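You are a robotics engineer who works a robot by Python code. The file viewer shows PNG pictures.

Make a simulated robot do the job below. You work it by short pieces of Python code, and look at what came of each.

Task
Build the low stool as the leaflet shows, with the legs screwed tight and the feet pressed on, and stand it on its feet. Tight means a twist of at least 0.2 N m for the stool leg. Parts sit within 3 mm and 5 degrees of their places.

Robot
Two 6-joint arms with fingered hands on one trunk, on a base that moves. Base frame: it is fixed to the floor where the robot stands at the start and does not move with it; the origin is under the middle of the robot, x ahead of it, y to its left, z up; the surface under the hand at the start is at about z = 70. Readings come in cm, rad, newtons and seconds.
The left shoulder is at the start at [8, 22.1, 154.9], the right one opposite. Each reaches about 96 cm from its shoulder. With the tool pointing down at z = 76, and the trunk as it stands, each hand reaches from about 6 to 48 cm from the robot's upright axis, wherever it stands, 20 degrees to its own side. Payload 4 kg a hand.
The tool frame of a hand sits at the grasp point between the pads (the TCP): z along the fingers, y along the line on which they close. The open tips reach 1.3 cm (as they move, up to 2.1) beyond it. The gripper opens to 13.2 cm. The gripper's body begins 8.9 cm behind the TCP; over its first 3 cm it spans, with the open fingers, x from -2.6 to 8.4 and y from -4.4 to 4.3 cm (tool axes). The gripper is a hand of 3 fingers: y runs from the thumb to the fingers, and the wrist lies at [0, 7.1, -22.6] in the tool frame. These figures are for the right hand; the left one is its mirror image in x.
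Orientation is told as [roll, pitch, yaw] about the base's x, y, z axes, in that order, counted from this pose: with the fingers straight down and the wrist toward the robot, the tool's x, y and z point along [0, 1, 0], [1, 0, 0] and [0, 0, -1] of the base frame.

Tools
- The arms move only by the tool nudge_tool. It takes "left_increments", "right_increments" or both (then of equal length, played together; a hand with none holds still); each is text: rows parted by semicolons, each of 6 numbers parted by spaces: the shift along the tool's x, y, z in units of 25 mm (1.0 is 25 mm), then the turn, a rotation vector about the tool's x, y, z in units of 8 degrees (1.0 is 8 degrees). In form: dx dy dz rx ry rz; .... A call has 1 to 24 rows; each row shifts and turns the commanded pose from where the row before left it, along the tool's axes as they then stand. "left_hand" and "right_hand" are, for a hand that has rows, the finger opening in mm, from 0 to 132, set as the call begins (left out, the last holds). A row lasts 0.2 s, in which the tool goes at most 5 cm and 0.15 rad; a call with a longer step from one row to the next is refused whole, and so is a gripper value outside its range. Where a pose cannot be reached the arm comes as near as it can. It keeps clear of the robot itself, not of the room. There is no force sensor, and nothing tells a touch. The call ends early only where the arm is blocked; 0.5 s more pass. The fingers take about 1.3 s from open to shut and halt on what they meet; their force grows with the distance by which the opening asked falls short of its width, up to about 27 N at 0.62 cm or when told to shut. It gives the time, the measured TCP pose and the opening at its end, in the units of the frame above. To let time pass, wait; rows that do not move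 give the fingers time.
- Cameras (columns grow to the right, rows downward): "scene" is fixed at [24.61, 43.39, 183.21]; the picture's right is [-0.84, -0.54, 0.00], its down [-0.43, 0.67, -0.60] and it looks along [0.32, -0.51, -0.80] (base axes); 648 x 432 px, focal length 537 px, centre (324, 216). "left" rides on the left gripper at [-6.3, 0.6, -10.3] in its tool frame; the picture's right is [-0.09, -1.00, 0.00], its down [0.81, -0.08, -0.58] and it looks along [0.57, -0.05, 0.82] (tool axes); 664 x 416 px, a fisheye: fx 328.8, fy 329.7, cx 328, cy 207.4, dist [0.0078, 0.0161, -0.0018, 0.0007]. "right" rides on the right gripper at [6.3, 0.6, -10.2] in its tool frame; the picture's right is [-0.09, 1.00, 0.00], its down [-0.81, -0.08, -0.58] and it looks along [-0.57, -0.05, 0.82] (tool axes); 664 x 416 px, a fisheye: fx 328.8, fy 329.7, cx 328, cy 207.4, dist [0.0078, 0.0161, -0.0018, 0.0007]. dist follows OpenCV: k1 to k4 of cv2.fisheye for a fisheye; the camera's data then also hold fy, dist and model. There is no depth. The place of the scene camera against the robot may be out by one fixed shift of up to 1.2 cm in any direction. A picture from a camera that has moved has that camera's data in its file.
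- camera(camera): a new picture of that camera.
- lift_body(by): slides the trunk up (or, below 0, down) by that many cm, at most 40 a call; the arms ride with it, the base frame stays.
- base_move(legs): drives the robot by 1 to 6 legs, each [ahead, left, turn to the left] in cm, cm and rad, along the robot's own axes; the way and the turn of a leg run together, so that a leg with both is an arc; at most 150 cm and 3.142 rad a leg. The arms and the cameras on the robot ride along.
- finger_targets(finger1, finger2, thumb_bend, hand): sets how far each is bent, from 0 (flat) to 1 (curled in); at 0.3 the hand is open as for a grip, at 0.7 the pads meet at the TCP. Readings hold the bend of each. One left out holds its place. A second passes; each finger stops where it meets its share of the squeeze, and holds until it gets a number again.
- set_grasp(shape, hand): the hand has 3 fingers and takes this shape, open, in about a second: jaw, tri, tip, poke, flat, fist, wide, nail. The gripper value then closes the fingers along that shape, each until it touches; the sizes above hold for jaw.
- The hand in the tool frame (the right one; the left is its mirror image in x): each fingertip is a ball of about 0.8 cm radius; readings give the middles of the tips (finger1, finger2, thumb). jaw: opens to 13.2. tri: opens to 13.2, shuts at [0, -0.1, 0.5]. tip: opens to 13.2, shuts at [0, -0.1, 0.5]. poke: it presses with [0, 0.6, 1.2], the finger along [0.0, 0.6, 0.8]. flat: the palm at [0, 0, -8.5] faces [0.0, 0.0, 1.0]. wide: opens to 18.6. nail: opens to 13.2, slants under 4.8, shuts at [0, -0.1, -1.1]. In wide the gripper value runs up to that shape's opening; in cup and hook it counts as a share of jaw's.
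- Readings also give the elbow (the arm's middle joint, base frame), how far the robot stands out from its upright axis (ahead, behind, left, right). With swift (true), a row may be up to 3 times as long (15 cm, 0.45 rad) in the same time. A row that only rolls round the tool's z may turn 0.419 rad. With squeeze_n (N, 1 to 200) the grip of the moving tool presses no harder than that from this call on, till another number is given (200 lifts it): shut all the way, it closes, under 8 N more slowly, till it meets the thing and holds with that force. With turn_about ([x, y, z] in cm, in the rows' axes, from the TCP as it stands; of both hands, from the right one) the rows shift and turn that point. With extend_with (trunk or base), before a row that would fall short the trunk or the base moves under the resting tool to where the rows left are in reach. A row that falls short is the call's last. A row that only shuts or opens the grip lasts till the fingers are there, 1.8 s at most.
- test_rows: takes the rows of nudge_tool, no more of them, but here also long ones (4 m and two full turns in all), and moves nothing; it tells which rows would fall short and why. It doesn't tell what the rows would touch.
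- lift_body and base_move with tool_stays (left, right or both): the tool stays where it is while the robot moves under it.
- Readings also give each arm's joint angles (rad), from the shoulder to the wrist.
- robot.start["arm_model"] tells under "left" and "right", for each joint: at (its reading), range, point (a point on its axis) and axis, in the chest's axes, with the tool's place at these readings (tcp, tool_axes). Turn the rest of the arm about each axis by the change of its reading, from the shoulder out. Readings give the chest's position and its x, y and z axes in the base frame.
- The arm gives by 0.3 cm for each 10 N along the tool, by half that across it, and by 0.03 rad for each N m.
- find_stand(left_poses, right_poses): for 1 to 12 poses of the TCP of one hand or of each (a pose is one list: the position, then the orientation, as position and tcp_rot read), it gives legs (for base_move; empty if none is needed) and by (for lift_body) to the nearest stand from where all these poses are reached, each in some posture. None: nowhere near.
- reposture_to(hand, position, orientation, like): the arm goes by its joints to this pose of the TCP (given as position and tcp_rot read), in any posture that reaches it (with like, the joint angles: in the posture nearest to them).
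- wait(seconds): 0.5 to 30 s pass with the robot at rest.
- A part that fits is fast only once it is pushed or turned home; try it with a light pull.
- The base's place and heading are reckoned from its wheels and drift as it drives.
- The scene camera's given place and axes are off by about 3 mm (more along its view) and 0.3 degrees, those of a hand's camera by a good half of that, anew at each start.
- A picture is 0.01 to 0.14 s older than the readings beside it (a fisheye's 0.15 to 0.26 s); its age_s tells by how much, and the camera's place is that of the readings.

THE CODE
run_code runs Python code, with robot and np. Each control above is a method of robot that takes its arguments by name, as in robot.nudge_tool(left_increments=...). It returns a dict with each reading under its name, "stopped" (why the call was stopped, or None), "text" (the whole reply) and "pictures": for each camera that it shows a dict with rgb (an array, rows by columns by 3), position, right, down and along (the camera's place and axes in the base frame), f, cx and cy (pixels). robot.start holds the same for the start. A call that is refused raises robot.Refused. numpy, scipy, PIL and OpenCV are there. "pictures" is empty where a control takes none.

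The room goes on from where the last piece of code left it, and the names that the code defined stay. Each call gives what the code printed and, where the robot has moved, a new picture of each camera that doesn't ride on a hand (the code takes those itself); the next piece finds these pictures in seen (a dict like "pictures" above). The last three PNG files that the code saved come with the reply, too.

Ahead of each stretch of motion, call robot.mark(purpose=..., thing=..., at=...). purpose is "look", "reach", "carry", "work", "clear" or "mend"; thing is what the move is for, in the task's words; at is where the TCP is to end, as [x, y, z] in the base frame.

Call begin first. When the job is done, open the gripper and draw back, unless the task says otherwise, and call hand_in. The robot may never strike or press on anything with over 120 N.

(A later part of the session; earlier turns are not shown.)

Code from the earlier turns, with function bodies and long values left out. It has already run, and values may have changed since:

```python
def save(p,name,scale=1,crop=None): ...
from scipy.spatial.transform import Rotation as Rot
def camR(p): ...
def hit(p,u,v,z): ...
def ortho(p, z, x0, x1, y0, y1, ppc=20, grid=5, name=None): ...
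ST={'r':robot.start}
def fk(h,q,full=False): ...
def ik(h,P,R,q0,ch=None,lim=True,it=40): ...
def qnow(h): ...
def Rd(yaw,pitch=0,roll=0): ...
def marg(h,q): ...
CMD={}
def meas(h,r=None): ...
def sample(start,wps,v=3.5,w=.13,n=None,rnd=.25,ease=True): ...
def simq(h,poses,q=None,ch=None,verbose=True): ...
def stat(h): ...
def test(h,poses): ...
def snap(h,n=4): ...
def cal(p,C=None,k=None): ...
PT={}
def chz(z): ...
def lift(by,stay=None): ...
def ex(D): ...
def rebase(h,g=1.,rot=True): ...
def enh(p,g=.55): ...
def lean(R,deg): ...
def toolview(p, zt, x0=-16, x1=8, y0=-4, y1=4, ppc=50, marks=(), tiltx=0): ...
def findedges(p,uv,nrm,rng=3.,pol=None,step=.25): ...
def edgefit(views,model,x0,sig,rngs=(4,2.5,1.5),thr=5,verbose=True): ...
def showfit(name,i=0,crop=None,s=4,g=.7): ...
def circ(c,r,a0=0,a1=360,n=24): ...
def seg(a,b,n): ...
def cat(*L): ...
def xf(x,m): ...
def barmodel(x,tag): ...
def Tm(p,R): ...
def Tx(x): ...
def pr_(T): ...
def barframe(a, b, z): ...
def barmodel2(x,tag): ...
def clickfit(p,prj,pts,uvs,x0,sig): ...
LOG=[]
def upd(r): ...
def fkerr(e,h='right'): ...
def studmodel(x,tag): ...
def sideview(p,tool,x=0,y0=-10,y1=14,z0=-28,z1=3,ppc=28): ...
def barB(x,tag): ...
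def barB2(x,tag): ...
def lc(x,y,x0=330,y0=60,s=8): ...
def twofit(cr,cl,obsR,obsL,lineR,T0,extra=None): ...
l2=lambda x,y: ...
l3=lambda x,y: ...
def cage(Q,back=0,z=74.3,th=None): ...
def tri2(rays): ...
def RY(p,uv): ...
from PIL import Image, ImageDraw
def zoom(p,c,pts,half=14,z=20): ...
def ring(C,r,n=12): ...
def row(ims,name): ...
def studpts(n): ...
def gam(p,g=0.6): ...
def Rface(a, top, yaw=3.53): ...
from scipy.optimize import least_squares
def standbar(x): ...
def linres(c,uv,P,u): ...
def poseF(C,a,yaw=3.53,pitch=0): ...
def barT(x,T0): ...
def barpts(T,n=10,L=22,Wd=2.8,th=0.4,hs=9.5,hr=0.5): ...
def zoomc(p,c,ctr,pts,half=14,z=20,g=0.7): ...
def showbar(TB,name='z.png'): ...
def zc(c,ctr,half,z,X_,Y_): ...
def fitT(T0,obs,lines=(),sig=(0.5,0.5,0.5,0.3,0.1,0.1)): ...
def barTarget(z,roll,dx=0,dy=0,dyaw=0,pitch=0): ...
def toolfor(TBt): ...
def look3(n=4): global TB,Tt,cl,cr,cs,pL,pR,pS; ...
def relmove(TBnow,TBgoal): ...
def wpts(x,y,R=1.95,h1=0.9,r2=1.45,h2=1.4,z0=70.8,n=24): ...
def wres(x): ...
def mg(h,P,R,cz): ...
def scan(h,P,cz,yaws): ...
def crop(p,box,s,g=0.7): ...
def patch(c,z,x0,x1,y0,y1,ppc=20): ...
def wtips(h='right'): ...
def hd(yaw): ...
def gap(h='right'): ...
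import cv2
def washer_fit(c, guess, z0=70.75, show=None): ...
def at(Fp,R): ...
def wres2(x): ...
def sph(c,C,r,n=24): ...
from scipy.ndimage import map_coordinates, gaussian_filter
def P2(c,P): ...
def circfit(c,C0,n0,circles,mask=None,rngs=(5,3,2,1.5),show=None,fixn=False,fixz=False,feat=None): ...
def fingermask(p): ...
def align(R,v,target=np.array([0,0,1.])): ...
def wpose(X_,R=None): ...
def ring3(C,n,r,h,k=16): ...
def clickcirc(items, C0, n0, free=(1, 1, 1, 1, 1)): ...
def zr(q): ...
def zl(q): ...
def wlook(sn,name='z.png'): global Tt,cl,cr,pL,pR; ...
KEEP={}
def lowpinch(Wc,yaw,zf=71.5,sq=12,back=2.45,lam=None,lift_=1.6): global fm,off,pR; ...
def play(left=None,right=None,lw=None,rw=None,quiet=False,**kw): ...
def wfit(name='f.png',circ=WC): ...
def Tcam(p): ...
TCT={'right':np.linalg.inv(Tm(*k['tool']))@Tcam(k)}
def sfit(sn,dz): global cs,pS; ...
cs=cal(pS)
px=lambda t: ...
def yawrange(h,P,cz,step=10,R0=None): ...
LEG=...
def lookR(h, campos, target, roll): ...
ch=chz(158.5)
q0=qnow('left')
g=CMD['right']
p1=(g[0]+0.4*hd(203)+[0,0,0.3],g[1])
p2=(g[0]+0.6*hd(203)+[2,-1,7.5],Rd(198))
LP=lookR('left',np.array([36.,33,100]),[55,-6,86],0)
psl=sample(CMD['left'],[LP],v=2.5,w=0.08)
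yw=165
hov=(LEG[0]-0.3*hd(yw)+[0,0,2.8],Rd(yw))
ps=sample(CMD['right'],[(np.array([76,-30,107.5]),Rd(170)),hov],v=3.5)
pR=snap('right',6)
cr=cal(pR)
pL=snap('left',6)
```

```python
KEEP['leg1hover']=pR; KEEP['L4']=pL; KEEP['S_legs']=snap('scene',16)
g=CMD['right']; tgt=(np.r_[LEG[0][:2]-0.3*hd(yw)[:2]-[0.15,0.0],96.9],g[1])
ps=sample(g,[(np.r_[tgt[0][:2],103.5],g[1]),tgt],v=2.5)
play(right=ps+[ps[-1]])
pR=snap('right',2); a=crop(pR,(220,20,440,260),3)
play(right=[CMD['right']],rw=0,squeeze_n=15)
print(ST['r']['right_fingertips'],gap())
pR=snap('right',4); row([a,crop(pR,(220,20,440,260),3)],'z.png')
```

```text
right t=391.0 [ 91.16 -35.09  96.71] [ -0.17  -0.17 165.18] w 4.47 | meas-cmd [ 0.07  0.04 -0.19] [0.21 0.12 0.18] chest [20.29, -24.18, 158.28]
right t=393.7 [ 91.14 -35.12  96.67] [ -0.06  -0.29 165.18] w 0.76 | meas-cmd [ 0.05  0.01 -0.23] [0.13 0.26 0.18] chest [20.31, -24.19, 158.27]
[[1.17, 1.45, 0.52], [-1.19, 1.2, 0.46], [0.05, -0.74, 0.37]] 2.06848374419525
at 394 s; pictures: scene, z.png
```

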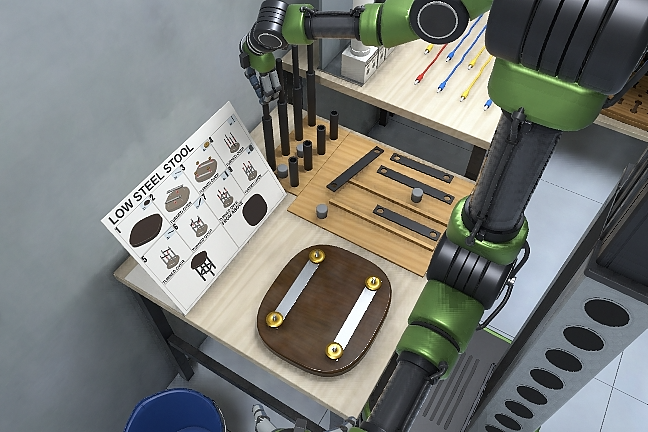

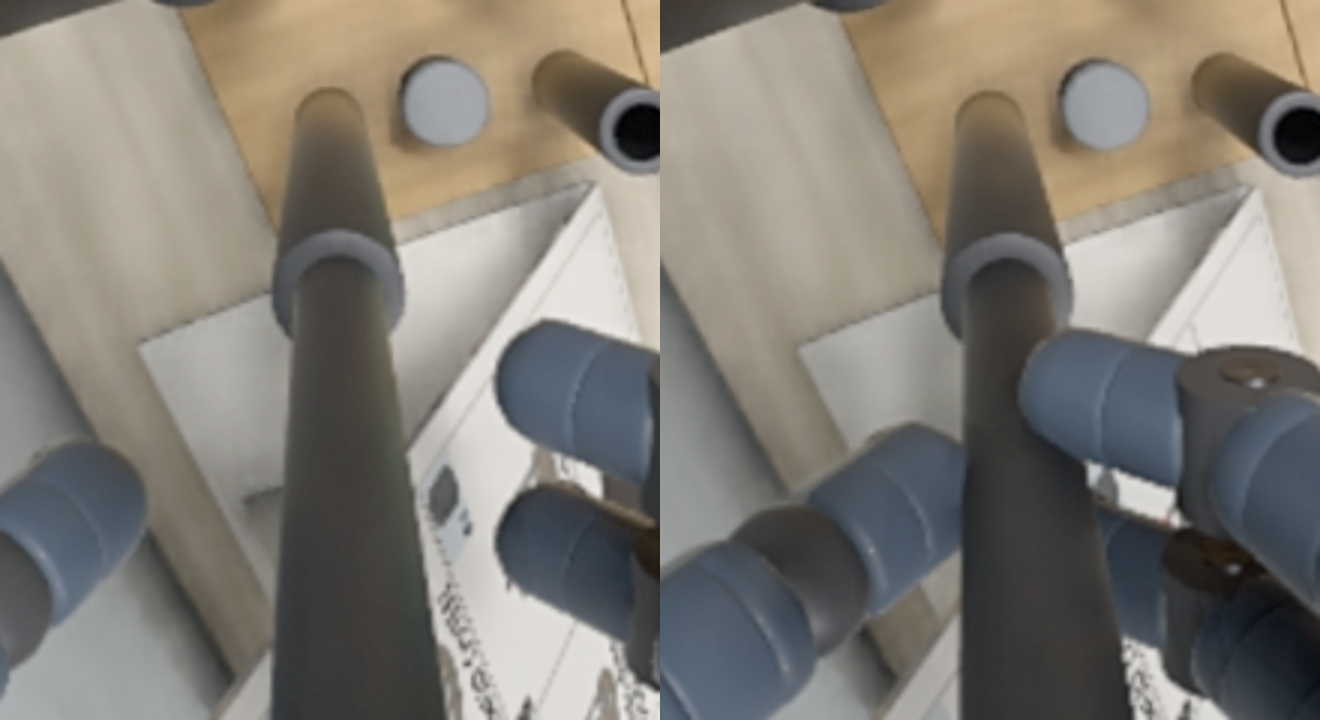

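```python
def logimg(c): return gaussian_filter(np.log(np.asarray(c['rgb'],float)+15),(0.6,0.6,0))
def basis(n):
    n=np.array(n,float)/np.linalg.norm(n); a=np.cross([0,1,0.01],n); a/=np.linalg.norm(a); return np.c_[a,np.cross(n,a),n]
def cylpts(c,C,n,secs,arcs,dens=1.5):
    B=basis(n); cl_=B.T@(np.array(c['position'])-C); ph=np.arctan2(cl_[1],cl_[0]); d=np.hypot(*cl_[:2]); L=[];Tg=[]
    for r,h0,h1 in secs:
        a=np.arccos(min(1,r/d))
        for s in (-1,1):
            for h in np.linspace(h0,h1,max(3,int((h1-h0)*dens))):
                p=[r*np.cos(ph+s*a),r*np.sin(ph+s*a),h]; L.append(p); Tg.append([p[0],p[1],h+0.05])
    for r,h,side in arcs:
        for t in np.linspace(0,2*np.pi,28,endpoint=False):
            if side*np.cos(t-ph)<0.35*abs(side): continue
            L.append([r*np.cos(t),r*np.sin(t),h]); Tg.append([r*np.cos(t+.02),r*np.sin(t+.02),h])
    return np.array(L),np.array(Tg)
def cylfit(views,C0,n0,rngs=(6,4,2.5,1.5),sg=(1,1,1,.1,.1),show=None,thr=0.05,pivot=0):
    """views: (cam,mask,secs,arcs). C0 bottom centre"""
    B=basis(n0); C0=np.array(C0,float); imgs=[logimg(v[0]) for v in views]; x=np.zeros(5); pv=np.array([0,0,pivot])
    def pts(x,L): return (B@(Rot.from_rotvec([x[3],x[4],0]).as_matrix()@(L-pv).T)).T+C0+B@(x[:3]+pv)
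    for rg in rngs:
        obs=[]; Cc=pts(x,np.zeros((1,3)))[0]; nc=pts(x,np.array([[0,0,1.]]))[0]-Cc
        for (c,mask,secs,arcs),img in zip(views,imgs):
            L,Tg=cylpts(c,Cc,nc,secs,arcs); uv=P2(c,pts(x,L)); tg=P2(c,pts(x,Tg))-uv; tg/=np.linalg.norm(tg,axis=1)[:,None]; nr=np.c_[-tg[:,1],tg[:,0]]
            r_=rg if 'hand' in c else min(rg,2.0)
            ss=np.arange(-r_,r_+.01,.2); Q=uv[:,None]+ss[None,:,None]*nr[:,None]
            sm=lambda Q: np.stack([map_coordinates(img[...,k],[Q[...,1],Q[...,0]],order=1,mode='nearest') for k in range(3)],-1)
            G=np.linalg.norm(sm(Q+.5*nr[:,None])-sm(Q-.5*nr[:,None]),axis=-1); j=G.argmax(1)
            H,W=img.shape[:2]; ok=(j>0)&(j<len(ss)-1)&(G.max(1)>thr)&(uv[:,0]>3)&(uv[:,0]<W-4)&(uv[:,1]>3)&(uv[:,1]<H-4)
            if mask is not None: ok&=map_coordinates(mask.astype(float),[uv[:,1],uv[:,0]],order=0,mode='nearest')<.5
            obs.append((c,L[ok],(uv+ss[j][:,None]*nr)[ok],nr[ok],np.minimum(G.max(1)/.15,1)[ok]))
        f=lambda x: np.concatenate([((P2(c,pts(x,L))-t)*nr).sum(1)*w for c,L,t,nr,w in obs if len(L)]+[0.3*x/np.array(sg)])
        s=least_squares(f,x,loss='soft_l1',f_scale=.4); x=s.x
    C=pts(x,np.zeros((1,3)))[0]; n=pts(x,np.array([[0,0,1.]]))[0]-C
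    if show:
        ims=[]
        for c,L,t,nr,w in obs:
            uv=P2(c,pts(x,L)); lo=np.maximum(uv.min(0)-15,0).astype(int); hi=np.minimum(uv.max(0)+15,np.array(c['rgb'].shape[1::-1])).astype(int); z=max(1,min(14,int(900/(hi[1]-lo[1])),int(700/(hi[0]-lo[0]))))
            im=np.array(crop(gam(c,0.7),(lo[0],lo[1],hi[0],hi[1]),z))
            for u in uv: cv2.circle(im,(int((u[0]-lo[0]+.5)*z),int((u[1]-lo[1]+.5)*z)),1,(255,0,0),-1)
            ims.append(Image.fromarray(im))
        row(ims,show)
    return C,n,float(np.median(np.abs(s.fun[:-5]))),[len(o[1]) for o in obs]
c1=cal(KEEP['leg1hover']); cS=cal(KEEP['S_legs'])
for R1 in (1.0,1.05,1.1,1.15):
  for hs in (18,18.5,19):
    r=cylfit([(c1,None,[(R1,.5,hs-.5),(0.75,hs+2,31.5)],[(R1,0,1),(R1,hs,1),(0.75,32,-1)])],LEG[0]-[0,0,32],[0,0,1],sg=(1,1,.01,.1,.1)); print(R1,hs,r)
```

```text
1.0 18 (array([ 91.09, -35.32,  70.76]), array([-0.01,  0.01,  1.  ]), 0.42764065774366244, [85])
1.0 18.5 (array([ 91.03, -35.38,  70.77]), array([-0.  ,  0.01,  1.  ]), 0.44112449158969996, [84])
1.0 19 (array([ 90.89, -35.82,  70.75]), array([0.  , 0.02, 1.  ]), 0.4066487705734932, [84])
1.05 18 (array([ 91.03, -35.29,  70.76]), array([-0.  ,  0.01,  1.  ]), 0.5232440469232107, [96])
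1.05 18.5 (array([ 90.99, -35.33,  70.77]), array([-0.  ,  0.01,  1.  ]), 0.5459291856141592, [97])
1.05 19 (array([ 90.89, -35.57,  70.76]), array([0.  , 0.02, 1.  ]), 0.49575126508601275, [95])
1.1 18 (array([ 90.97, -35.29,  70.78]), array([-0.  ,  0.01,  1.  ]), 0.593909357984562, [106])
1.1 18.5 (array([ 90.98, -35.25,  70.76]), array([-0.  ,  0.01,  1.  ]), 0.5131666006594754, [110])
1.1 19 (array([ 90.95, -35.33,  70.82]), array([-0.  ,  0.01,  1.  ]), 0.4955095626552562, [108])
1.15 18 (array([ 91.  , -35.19,  70.77]), array([-0.,  0.,  1.]), 0.4191973810925023, [107])
1.15 18.5 (array([ 91.  , -35.17,  70.76]), array([-0.,  0.,  1.]), 0.35234570019223094, [113])
1.15 19 (array([ 90.98, -35.21,  70.78]), array([-0.,  0.,  1.]), 0.33033879325424526, [113])
at 394 s; pictures: none, as the robot has not moved
```

```python
out=[]
for R1 in (1.15,1.2,1.25):
 for R2 in (0.7,0.75,0.8):
  for hs in (18.5,19,19.5):
    r=cylfit([(c1,None,[(R1,.5,hs-.5),(R2,hs+2,31.5)],[(R1,0,1),(R1,hs,1),(R2,32,-1)])],LEG[0]-[0,0,32],[0,0,1],sg=(1,1,.01,.1,.1)); out.append((round(r[2],3),R1,R2,hs,r[0],r[1],r[3]))
out.sort(key=lambda o:o[0])
for o in out[:6]: print(o)
_,R1,R2,hs=out[0][:4]
r=cylfit([(c1,None,[(R1,.5,hs-.5),(R2,hs+2,31.5)],[(R1,0,1),(R1,hs,1),(R2,32,-1)]),(cS,None,[(R1,4,hs-.5),(R2,hs+2,31.5)],[(R2,32,-1),(R1,hs,1)])],LEG[0]-[0,0,32],[0,0,1],show='f.png'); print(r)
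```

```text
(0.295, 1.2, 0.75, 19, array([ 91.01, -35.1 ,  70.76]), array([-0.,  0.,  1.]), [113])
(0.303, 1.2, 0.8, 19.5, array([ 91.  , -35.11,  70.75]), array([-0.,  0.,  1.]), [112])
(0.307, 1.2, 0.8, 19, array([ 91.01, -35.08,  70.74]), array([-0., -0.,  1.]), [115])
(0.308, 1.2, 0.75, 18.5, array([ 91.01, -35.08,  70.76]), array([-0.,  0.,  1.]), [114])
(0.309, 1.15, 0.75, 19.5, array([ 90.96, -35.27,  70.95]), array([-0.,  0.,  1.]), [113])
(0.309, 1.15, 0.8, 19, array([ 90.98, -35.18,  70.75]), array([-0.,  0.,  1.]), [112])
(array([ 91.01, -35.08,  70.95]), array([-0., -0.,  1.]), 0.29993510154463465, [113, 85])
at 394 s; pictures: f.png
```

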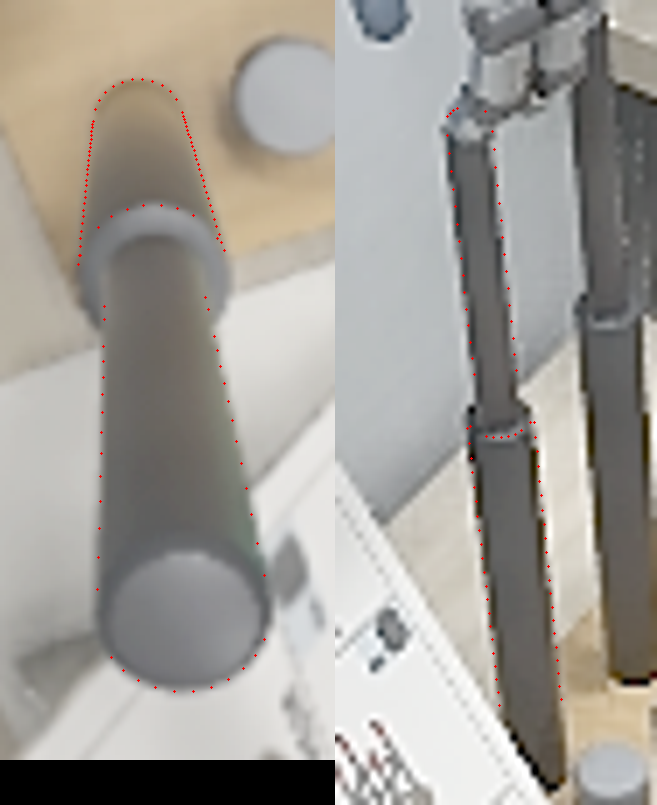

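```python
def smooth(start,wps,v=3.0,w=0.11,ramp=3,rnd=.25):
    fine=sample(start,wps,v=v/10,w=w/10,rnd=rnd,ease=False) if False else None
    base=sample(start,wps,v=v,w=w,rnd=rnd,ease=False); n0=len(base); N=n0*20
    fine=[start]+sample(start,wps,v=v,w=w,n=N,rnd=rnd,ease=False)
    n=n0+ramp; wt=np.array([min(1,(i+1)/(ramp+1),(n-i)/(ramp+1)) for i in range(n)]); us=np.cumsum(wt)/wt.sum()
    return [fine[int(round(u*N))] for u in us]
R1,R2,HS,HL=1.2,0.78,19,32
def bluemask(p):
    g=np.asarray(p['rgb'],float); m=(g[...,2]>1.22*g[...,0]+4)
    m=cv2.morphologyEx(m.astype(np.uint8),cv2.MORPH_OPEN,np.ones((3,3),np.uint8))
    return cv2.dilate(m,np.ones((9,9),np.uint8))>0
def toolcam(p):
    # picture with its camera given in the tool frame
    q=cal(p); T=np.linalg.inv(Tcam(p)@np.linalg.inv(TCT[p['hand']]))@Tcam(q)
    q['position']=T[:3,3]; q['right'],q['down'],q['along']=T[:3,:3].T; return q
LV=([(R1,.5,HS-.5),(R2,HS+1.5,24),(R2,28,31)],[(R1,0,1),(R1,HS,1),(R2,HL,-1)])
def legtool(p,B0=None,n0=None,show='f.png',rngs=(8,5,3,2,1.5)):
    B0=np.array([0,0.6,26.]) if B0 is None else B0; n0=np.array([0,0,-1.]) if n0 is None else n0
    C,n,res,k=cylfit([(toolcam(p),bluemask(p))+LV],B0,n0,rngs=rngs,show=show,pivot=26)
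    G=C+n*((0.45-C[2])/n[2]); print('leg in tool: bottom',C,'tilt',np.degrees(n[:2]),'at pads',G,'res %.2f'%res,k); return C,n
LB,LN=legtool(pR,show=None)
g=CMD['right']; robot.mark(purpose='carry',thing='stool leg',at=[62.1,3.4,103])
ps=smooth(g,[(g[0]+[0,0,11.5],g[1])],v=2.5,ramp=2)
play(right=ps+[ps[-1]]); print(gap())
pR=snap('right',4); LB,LN=legtool(pR,LB,LN)
```

```text
leg in tool: bottom [ 0.07  0.33 26.06] tilt [-0.    0.62] at pads [0.07 0.61 0.45] res 0.28 [93]
right t=395.6 [ 91.03 -34.99 108.33] [ -0.17  -0.17 165.18] w 0.7 | meas-cmd [-0.06  0.14 -0.07] [0.21 0.12 0.18] chest [20.33, -24.19, 158.27]
1.9968099559046673
leg in tool: bottom [-0.12 -0.21 26.04] tilt [0.46 1.82] at pads [0.09 0.61 0.45] res 0.20 [90]
at 396 s; pictures: scene, f.png
```

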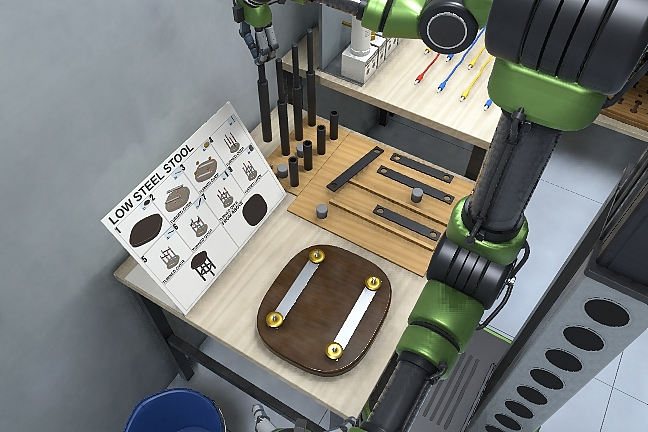

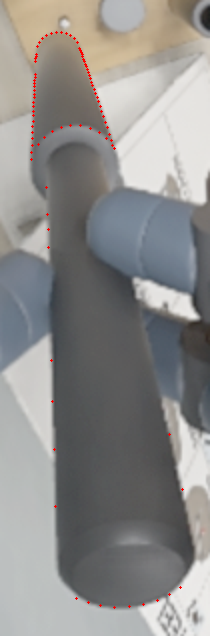

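```python
def legpose(X,yaw,B=None,N=None):
    B=LB if B is None else B; N=LN if N is None else N
    R=align(Rd(yaw),N); return (np.array(X,float)-R@B,R)
g=CMD['right']; tgt=legpose(PT['s4']+[0,0,1.0],218)
wps=[(np.array([75,-29,108.4]),Rd(178)),(np.array([64,-3,107]),align(Rd(212),LN)),(tgt[0]+[0,0,1.5],tgt[1]),tgt]
ps=smooth(g,wps,v=3.0); simq('right',ps); print(len(ps)); test('right',ps)
play(right=ps+[ps[-1]]*3)
pR=snap('right',6); LB,LN=legtool(pR,LB,LN); save(pR,'r.png',2); print(gap())
```

```text
right 22 rows; err 0.01 margin (0.233, 'row', 17, 'joint', 5) max dq 0.11 q [-1.    0.48  1.18 -0.25 -1.03 -2.75]
22
every row is in reach
right fingertips at the last pose, as now bent (base frame): [[62.2, 2.0, 102.6], [61.0, 4.1, 102.6], [63.2, 4.3, 102.7]]
right t=401.1 [ 62.77   3.82 103.1 ] [   0.52   -2.01 -141.81] w 0.74 | meas-cmd [ 0.2  -0.07  0.1 ] [-0.16  0.11  0.2 ] chest [20.04, -24.19, 158.27]
leg in tool: bottom [ 0.04 -0.35 26.09] tilt [0.02 2.12] at pads [0.05 0.6  0.45] res 0.53 [88]
1.9968099559046673
at 401 s; pictures: scene, f.png, r.png
```

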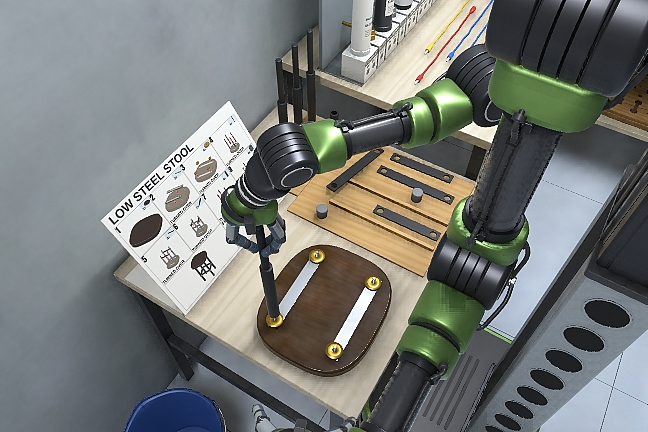

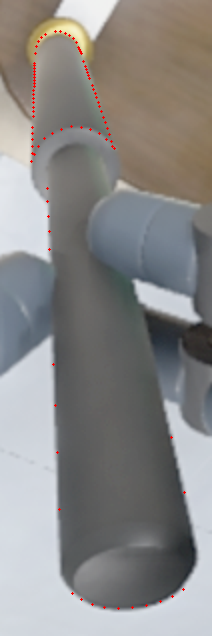

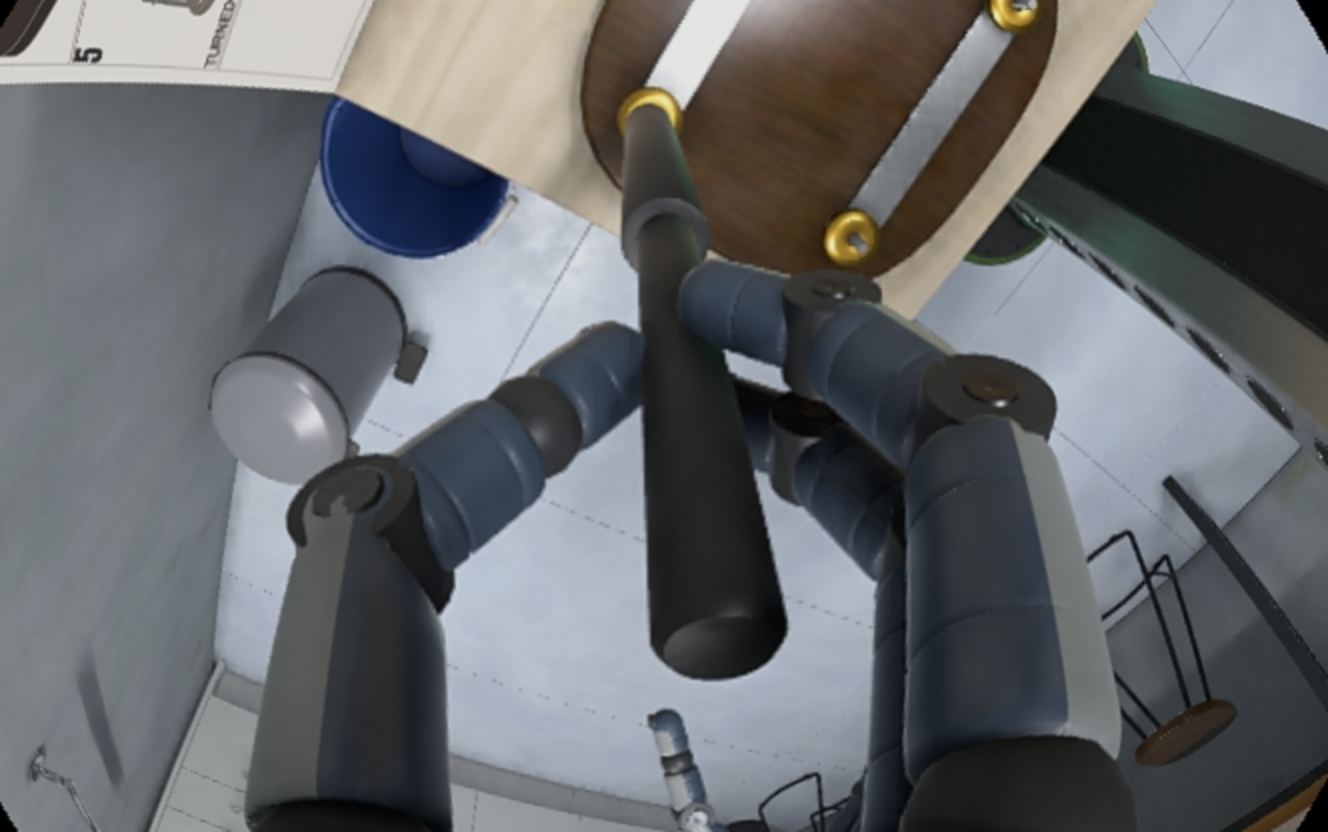

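```python
def camfit(c,objs,rngs=(4,2.5,1.5),sg=(.15,.15,.15,.01,.01,.01),thr=.05,mask=None,show=None):
    """refine a camera's pose on known upright things; objs: (C,secs,arcs)"""
    img=logimg(c); x=np.zeros(6); M=camR(c); p0=np.array(c['position'],float)
    def cam(x):
        q=dict(c); q['position']=p0+x[:3]; q['right'],q['down'],q['along']=M@Rot.from_rotvec(x[3:]).as_matrix().T; return q
    Bz=basis([0,0,1.]); P=[];Tg=[]
    for C,secs,arcs in objs:
        L,T_=cylpts(c,np.array(C,float),[0,0,1.],secs,arcs,dens=4); P+=list(L@Bz.T+C); Tg+=list(T_@Bz.T+C)
    P=np.array(P);Tg=np.array(Tg)
    for rg in rngs:
        cc=cam(x); uv=P2(cc,P); tg=P2(cc,Tg)-uv; tg/=np.linalg.norm(tg,axis=1)[:,None]; nr=np.c_[-tg[:,1],tg[:,0]]
        ss=np.arange(-rg,rg+.01,.2); Q=uv[:,None]+ss[None,:,None]*nr[:,None]
        sm=lambda Q: np.stack([map_coordinates(img[...,k],[Q[...,1],Q[...,0]],order=1,mode='nearest') for k in range(3)],-1)
        G=np.linalg.norm(sm(Q+.5*nr[:,None])-sm(Q-.5*nr[:,None]),axis=-1); j=G.argmax(1); ok=(j>0)&(j<len(ss)-1)&(G.max(1)>thr)
        t=(uv+ss[j][:,None]*nr)[ok]; w=np.minimum(G.max(1)/.15,1)[ok]
        s=least_squares(lambda x: np.r_[((P2(cam(x),P[ok])-t)*nr[ok]).sum(1)*w,0.5*x/np.array(sg)],x,loss='soft_l1',f_scale=.4); x=s.x
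    print('camfit',x[:3],np.degrees(x[3:]),'res %.2f'%np.median(np.abs(s.fun[:-6])),ok.sum()); return cam(x)
def wobj(sn,stud=True): return (np.r_[PT[sn][:2],73.4],[(0.4,1.6,2.4)] if stud else [],[(1.85,0.75,-1),(1.85,0,1)]+([(0.36,2.55,-1)] if stud else []))
pL=snap('left',10); pS=snap('scene',12); cs=cal(pS)
cl=camfit(cal(pL),[wobj(s,s!='s4') for s in ('s1','s2','s3','s4')])
Tt=Tm(*meas('right')); Bw=(Tt@np.r_[LB,1])[:3]; Nw=Tt[:3,:3]@LN; print('by readings',Bw-PT['s4'],Nw)
LW=([(R1,.5,HS-.5),(R2,HS+1,23)],[(R1,0,1),(R1,HS,1)])
C,n,res,k=cylfit([(cl,None)+LW,(cs,None)+LW],Bw,Nw,rngs=(3,2,1.5),show='f.png'); print(C-PT['s4'],np.degrees(n[:2]),res,k)
row([zoom(gam(pL,.7),cl,[PT['s4']]+ring(C,R1,12)+ring(np.r_[PT['s4'][:2],73.4],1.9,12),22,16),zoom(gam(pR,.7),cal(pR),[PT['s4']],22,16)],'z.png')
```

```text
camfit [-0.09 -0.16  0.79] [0.95 0.94 0.45] res 0.43 91
by readings [ 0.36 -0.18  1.05] [-0.01  0.01  1.  ]
[0.14 0.03 0.97] [ 1.28 -1.27] 0.39051213035646437 [77, 77]
at 401 s; pictures: f.png, z.png
```

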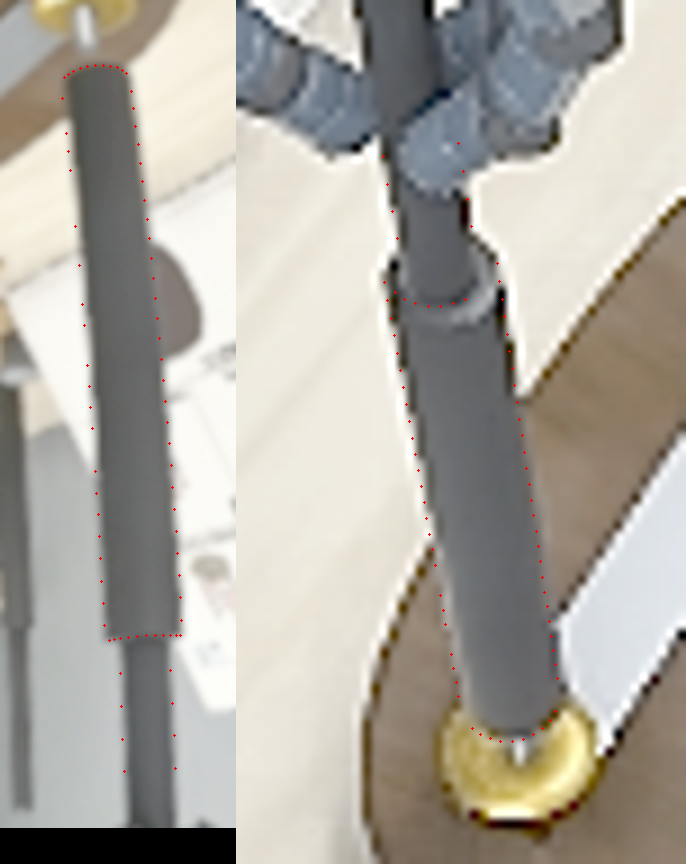

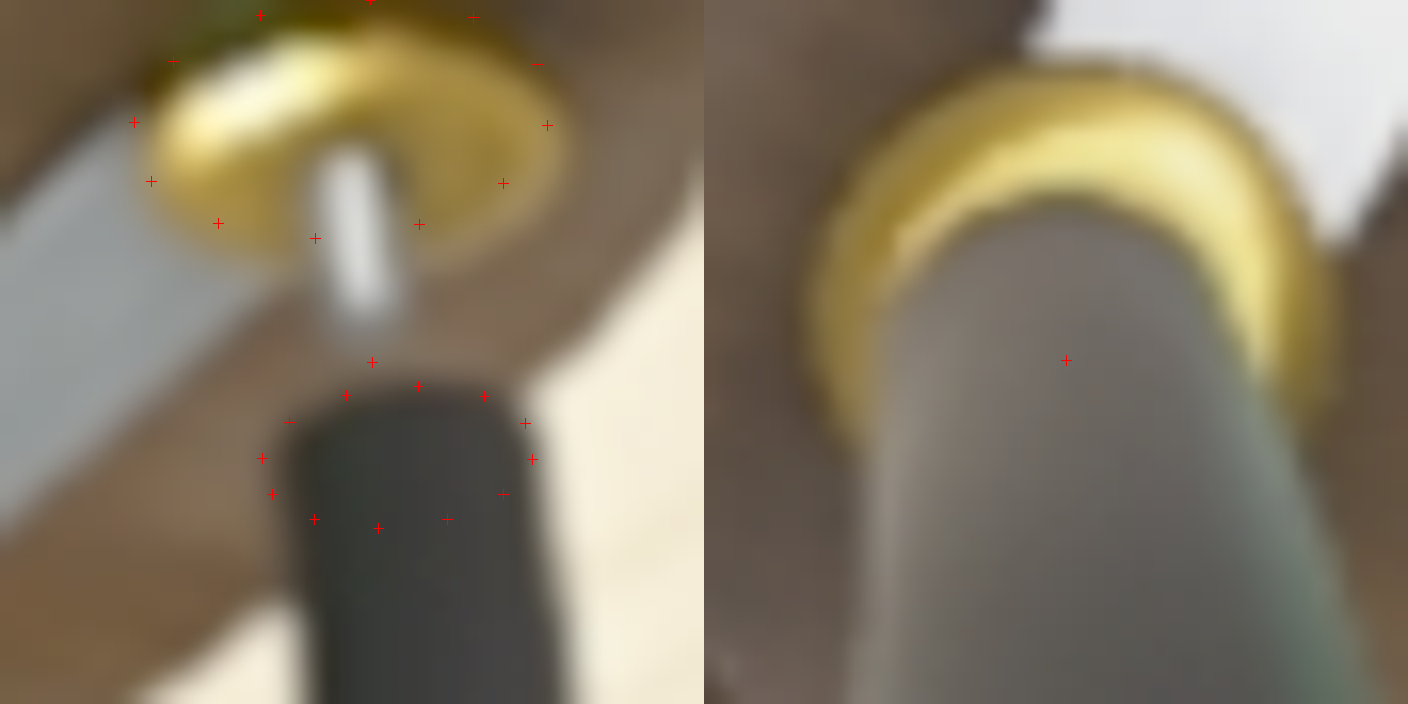

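```python
def strip(c,P0,hs,half=2.6,ppc=40):
    """rectified side view: columns = lateral offset (camera's right-hand as seen upright), rows = height"""
    d=np.array(P0)-np.array(c['position']); d[2]=0; d/=np.linalg.norm(d); lat=np.array([d[1],-d[0],0])
    xs=np.arange(-half,half,1/ppc)+.5/ppc; zs=np.arange(hs[1],hs[0],-1/ppc)
    P=np.array(P0)[None,None]*[1,1,0]+xs[None,:,None]*lat+zs[:,None,None]*np.array([0,0,1.])
    uv=P2(c,P.reshape(-1,3)).reshape(len(zs),len(xs),2).astype(np.float32)
    im=cv2.remap(np.asarray(c['rgb'],np.float32),uv[...,0],uv[...,1],cv2.INTER_CUBIC)
    return im,xs,zs,lat
def edges2(prof,xs,r,tol=0.55):
    g=np.linalg.norm(np.gradient(gaussian_filter(np.log(np.clip(prof,0,None)+25),(2,0)),axis=0),axis=1); o=[]
    for s in (-1,1):
        m=np.abs(xs-s*r)<tol; gg=g[m]; w=np.clip(gg-0.6*gg.max(),0,None); o.append((xs[m]*w).sum()/w.sum())
    return (o[0]+o[1])/2,(o[1]-o[0])/2
def showstrip(c,P0,hs,half=2.8,ppc=60,g=0.7):
    im,xs,zs,lat=strip(c,P0,hs,half,ppc); im=(255*(np.clip(im,0,255)/255)**g).astype(np.uint8).copy()
    for x in (-1.9,-1.2,0,1.2,1.9):
        for r in range(0,im.shape[0],12): cv2.line(im,(int((x+half)*ppc),r),(int((x+half)*ppc),r+3),(255,0,0),1)
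    for z in range(int(np.ceil(hs[0])),int(hs[1])+1): r=int((hs[1]-z)*ppc); cv2.line(im,(0,r),(10,r),(255,0,0),1); cv2.putText(im,str(z),(12,r+4),0,.4,(255,0,0),1)
    return Image.fromarray(im)
cl=cal(pL); cr=cal(pR)
row([showstrip(c,PT['s4'],(70.5,83)) for c in (cs,cl)]+[Image.fromarray(ortho(gam(cr,.7),74.15,58.5,66,-0.3,7.2,ppc=100,grid=1))],'z.png')
for c in (cs,cl):
    im,xs,zs,lat=strip(c,PT['s4'],(72,100)); print(lat)
    for z0,z1,r in ((73.9,74.3,1.9),(78,80,1.2),(80,84,1.2),(84,88,1.2),(88,93,1.2)):
        m=(zs>z0)&(zs<z1); print(z0,z1,np.round(edges2(im[m].mean(0),xs,r),3))
```

```text
[-0.72 -0.69  0.  ]
73.9 74.3 [0.16 2.15]
78 80 [0.02 1.17]
80 84 [0.01 1.15]
84 88 [-0.03  1.16]
88 93 [-0.07  1.16]
[-0.75 -0.66  0.  ]
73.9 74.3 [-0.   1.8]
78 80 [-0.11  1.09]
80 84 [-0.1   1.09]
84 88 [-0.09  1.1 ]
88 93 [-0.06  1.11]
at 401 s; pictures: z.png
```

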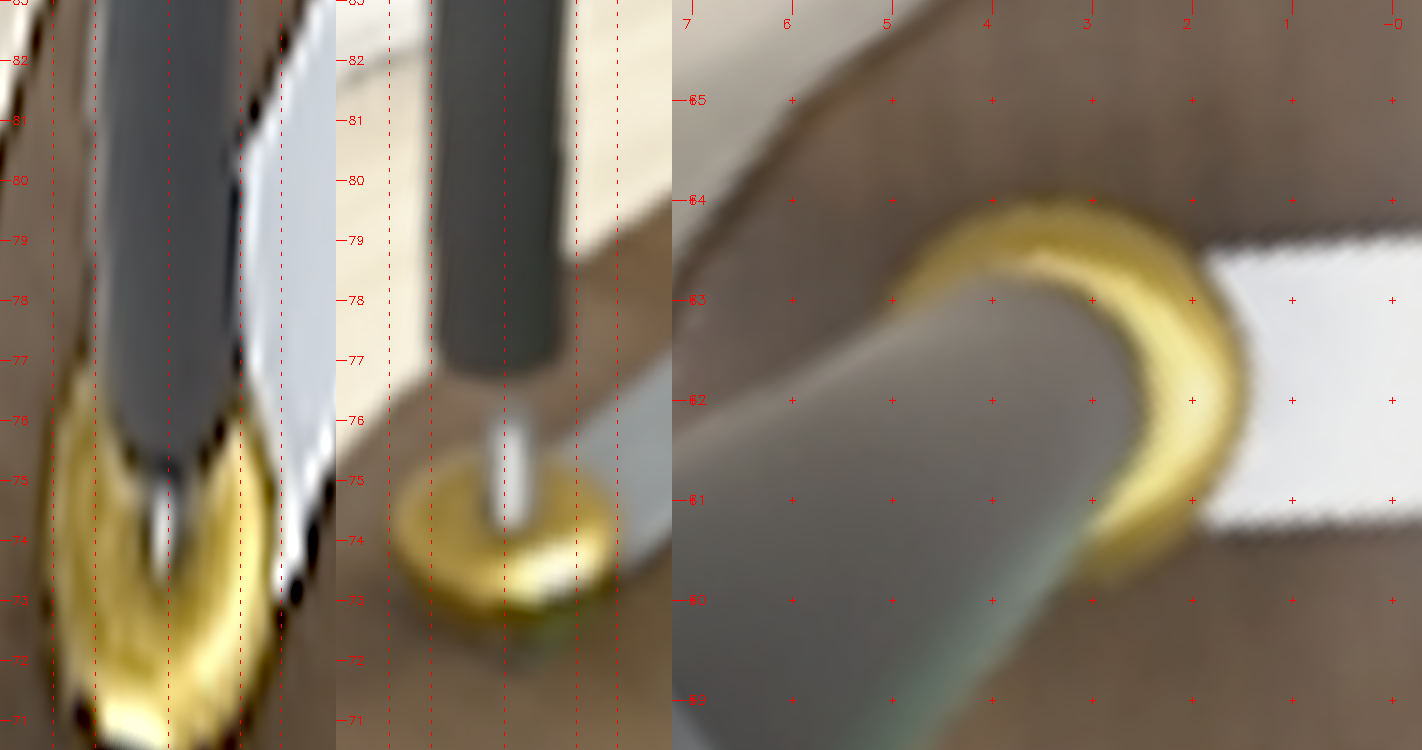

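```python
def leglook(sn,zr=(71.5,81)):
    global pR,pL,pS,cr,cl,cs,LB,LN
    pR=snap('right',6); pL=snap('left',8); pS=snap('scene',8); cr=cal(pR); cl=cal(pL); cs=cal(pS); P=PT[sn]
    LB,LN=legtool(pR,LB,LN,show=None,rngs=(4,3,2,1.5))
    Tt=Tm(*meas('right')); Bw=(Tt@np.r_[LB,1])[:3]; print('by readings',Bw-P,np.degrees(Tt[:3,:3]@LN)[:2])
    Cw,n,res,k=cylfit([(cr,None,[],[(1.9,0.4,1),(1.9,0.0,1)])],np.r_[P[:2],73.4],[0,0,1.],rngs=(4,2.5,1.5),sg=(1,1,.001,.0001,.0001))
    Tc=Tcam(pR)@np.linalg.inv(TCT['right']); Bc=(Tc@np.r_[LB,1])[:3]; print('right cam: leg - washer',Bc-Cw,'washer-PT',Cw-P,'res %.2f'%res,k)
    row([showstrip(c,P,zr) for c in (cs,cl)]+[Image.fromarray(ortho(gam(cr,.7),74.15,P[0]-3.5,P[0]+3.5,P[1]-3.5,P[1]+3.5,ppc=80,grid=1))],'z.png')
g=CMD['right']
ps=sample(g,[(g[0]+[-0.17,-0.07,-0.9],g[1])],n=3)
play(right=ps+[ps[-1]]*2)
leglook('s4')
```

```text
right t=402.2 [ 62.44   3.75 102.05] [   0.4    -2.01 -141.81] w 0.68 | meas-cmd [ 0.04 -0.07 -0.05] [-0.07  0.19  0.2 ] chest [20.04, -24.2, 158.27]
leg in tool: bottom [ 0.1   0.3  26.07] tilt [-0.08  0.62] at pads [0.07 0.58 0.45] res 0.36 [88]
by readings [-0.48 -0.66  0.04] [0.8  1.23]
right cam: leg - washer [-0.34 -0.74  2.81] washer-PT [-0.08  0.1  -2.57] res 0.21 [22]
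at 402 s; pictures: scene, z.png
```

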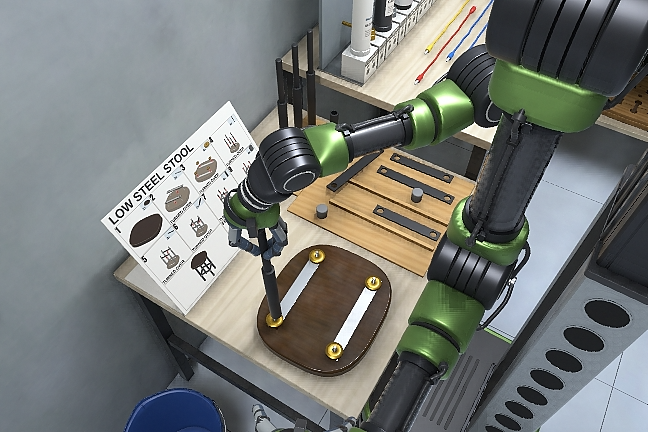

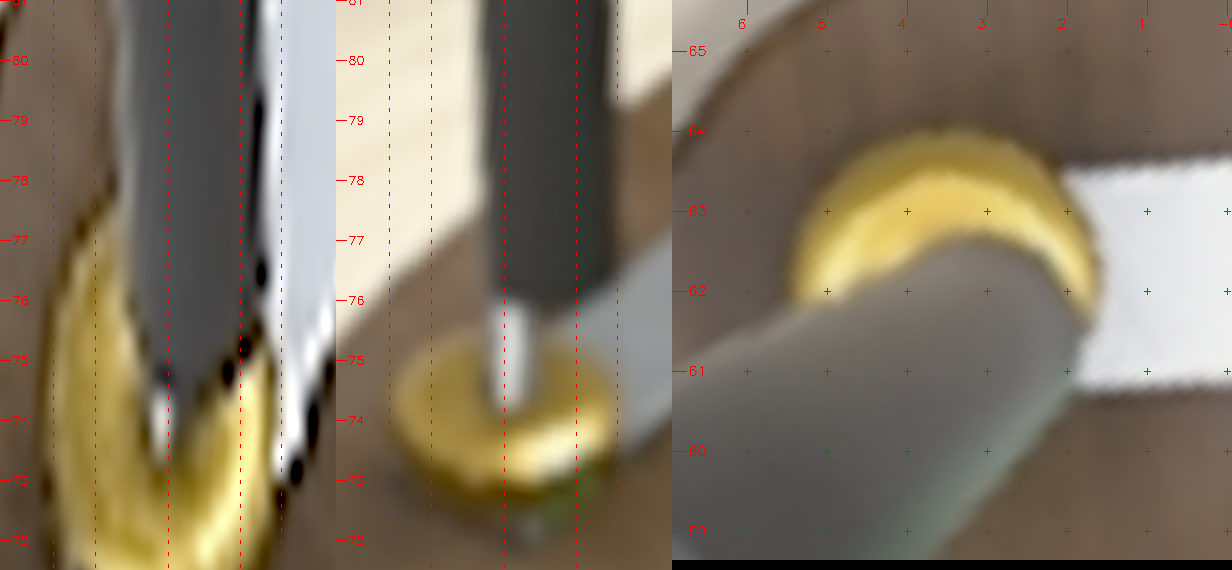

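```python
for i in range(5):
    upd(robot.wait(seconds=0.5)); pR=snap('right',1); print(ST['r']['clock'],ST['r']['right_fingertips'],end=' '); LB,LN=legtool(pR,LB,LN,show=None)
```

```text
402.7 [[1.19, 1.31, 0.42], [-1.24, 1.06, 0.39], [-0.08, -0.85, 0.38]] leg in tool: bottom [ 0.09  0.19 26.1 ] tilt [-0.11  0.87] at pads [0.04 0.58 0.45] res 0.37 [89]
403.2 [[1.19, 1.31, 0.42], [-1.24, 1.06, 0.39], [-0.08, -0.85, 0.38]] leg in tool: bottom [ 0.1   0.19 26.08] tilt [-0.12  0.86] at pads [0.05 0.58 0.45] res 0.41 [91]
403.7 [[1.19, 1.31, 0.42], [-1.24, 1.06, 0.39], [-0.08, -0.85, 0.38]] leg in tool: bottom [ 0.09  0.22 26.06] tilt [-0.04  0.79] at pads [0.07 0.58 0.45] res 0.36 [88]
404.2 [[1.19, 1.31, 0.42], [-1.24, 1.06, 0.39], [-0.08, -0.85, 0.38]] leg in tool: bottom [ 0.08  0.21 26.07] tilt [-0.03  0.81] at pads [0.07 0.57 0.45] res 0.39 [93]
404.8 [[1.19, 1.31, 0.42], [-1.24, 1.06, 0.39], [-0.08, -0.85, 0.38]] leg in tool: bottom [ 0.07  0.2  26.07] tilt [-0.01  0.82] at pads [0.07 0.57 0.45] res 0.39 [90]
at 405 s; pictures: scene
```

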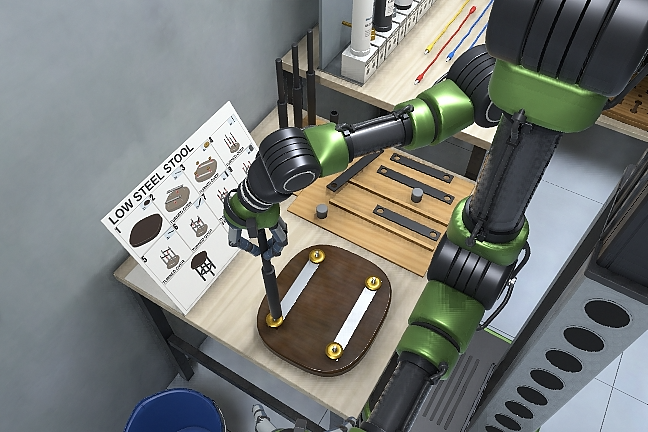

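```python
leglook('s4'); stat('right')
```

```text
leg in tool: bottom [ 0.07  0.21 26.07] tilt [0.   0.82] at pads [0.07 0.57 0.45] res 0.42 [90]
by readings [-0.42 -0.56  0.03] [0.68 1.05]
right cam: leg - washer [-0.32 -0.55  2.8 ] washer-PT [-0.04  0.01 -2.57] res 0.13 [22]
right t=404.8 [ 62.44   3.77 102.05] [   0.4    -2.01 -141.81] w 0.68 | meas-cmd [ 0.04 -0.05 -0.05] [-0.07  0.19  0.2 ] chest [20.04, -24.19, 158.27]
at 405 s; pictures: z.png
```

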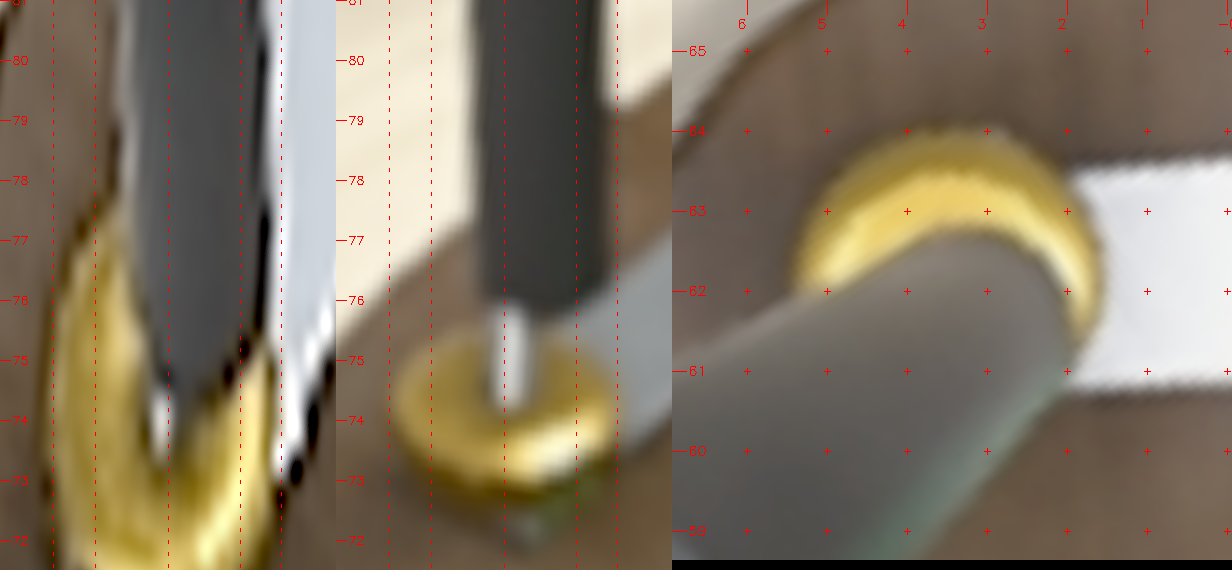

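```python
def legfix(d,dz=0,level=True):
    # move the leg's bottom by d (xy), levelling it on the way
    P,R=CMD['right']; Bw=P+R@LB; Rn=align(R,LN) if level else R
    return (Bw+[d[0],d[1],dz]-Rn@LB,Rn)
t=legfix((0.29,0.48)); print(t[0]-CMD['right'][0])
ps=sample(CMD['right'],[t],n=2)
play(right=ps+[ps[-1]]*3)
leglook('s4'); print(ST['r']['right_fingertips'])
```

```text
[0.06 0.04 0.02]
right t=405.8 [ 62.54   3.83 102.19] [   0.06   -0.97 -141.75] w 0.68 | meas-cmd [ 0.07 -0.03  0.08] [-0.14  0.09  0.25] chest [20.04, -24.19, 158.27]
leg in tool: bottom [ 0.51  0.23 26.23] tilt [-1.38  0.78] at pads [-0.11  0.58  0.45] res 0.44 [79]
by readings [ 0.2  -0.45 -0.  ] [-0.74  1.25]
right cam: leg - washer [ 0.34 -0.44  2.6 ] washer-PT [-0.1  -0.02 -2.57] res 0.11 [22]
[[1.19, 1.31, 0.42], [-1.24, 1.06, 0.39], [-0.08, -0.85, 0.38]]
at 406 s; pictures: scene, z.png
```

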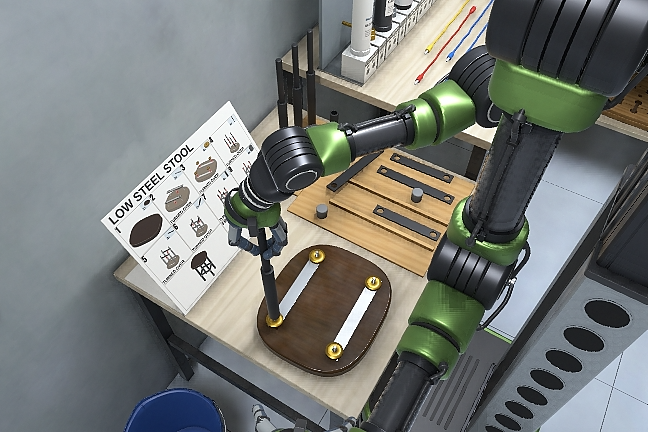

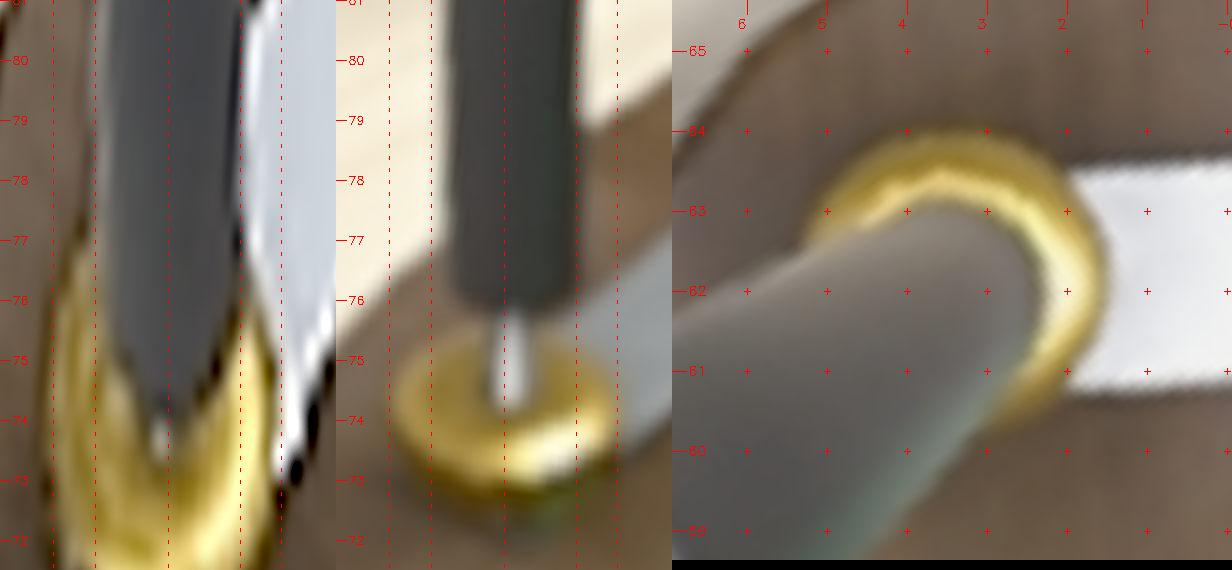

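```python
LB=np.array([0.07,0.21,26.07]); LN=np.array([0,np.sin(np.radians(0.82)),-1.]); LN/=np.linalg.norm(LN)
def leglook(sn,zr=(71.5,81),fit=False):
    global pR,pL,pS,cr,cl,cs
    pR=snap('right',6); pL=snap('left',8); pS=snap('scene',8); cr=cal(pR); cl=cal(pL); cs=cal(pS); P=PT[sn]
    # shoulder height in the tool frame tells slip
    C,n,res,k=cylfit([(toolcam(pR),bluemask(pR),[(R1,5,HS-.5),(R2,HS+1.5,24),(R2,28,31)],[(R1,HS,1),(R2,HL,-1)])],LB,LN,rngs=(8,5,3,2,1.5),pivot=26)
    print('leg in tool',C,np.degrees(n[:2]),'pads',(C+n*((0.45-C[2])/n[2]))[:2],'res %.2f'%res,k)
    row([showstrip(c,P,zr) for c in (cs,cl)]+[Image.fromarray(ortho(gam(cr,.7),74.15,P[0]-3.5,P[0]+3.5,P[1]-3.5,P[1]+3.5,ppc=80,grid=1))],'z.png')
    return C,n
g=CMD['right']
ps=sample(g,[(g[0]+[0,0.03,-0.7],g[1])],n=3)
play(right=ps+[ps[-1]]*2)
leglook('s4'); print(ST['r']['right_fingertips'])
```

```text
right t=406.9 [ 62.58   3.85 101.54] [   0.06   -0.97 -141.75] w 0.68 | meas-cmd [ 0.11 -0.04  0.13] [-0.14  0.09  0.25] chest [20.04, -24.19, 158.27]
leg in tool [ 1.32  0.25 26.58] [-4.15  0.66] pads [-0.58  0.56] res 0.24 [61]
[[1.19, 1.31, 0.42], [-1.24, 1.06, 0.39], [-0.08, -0.85, 0.38]]
at 407 s; pictures: scene, z.png
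```

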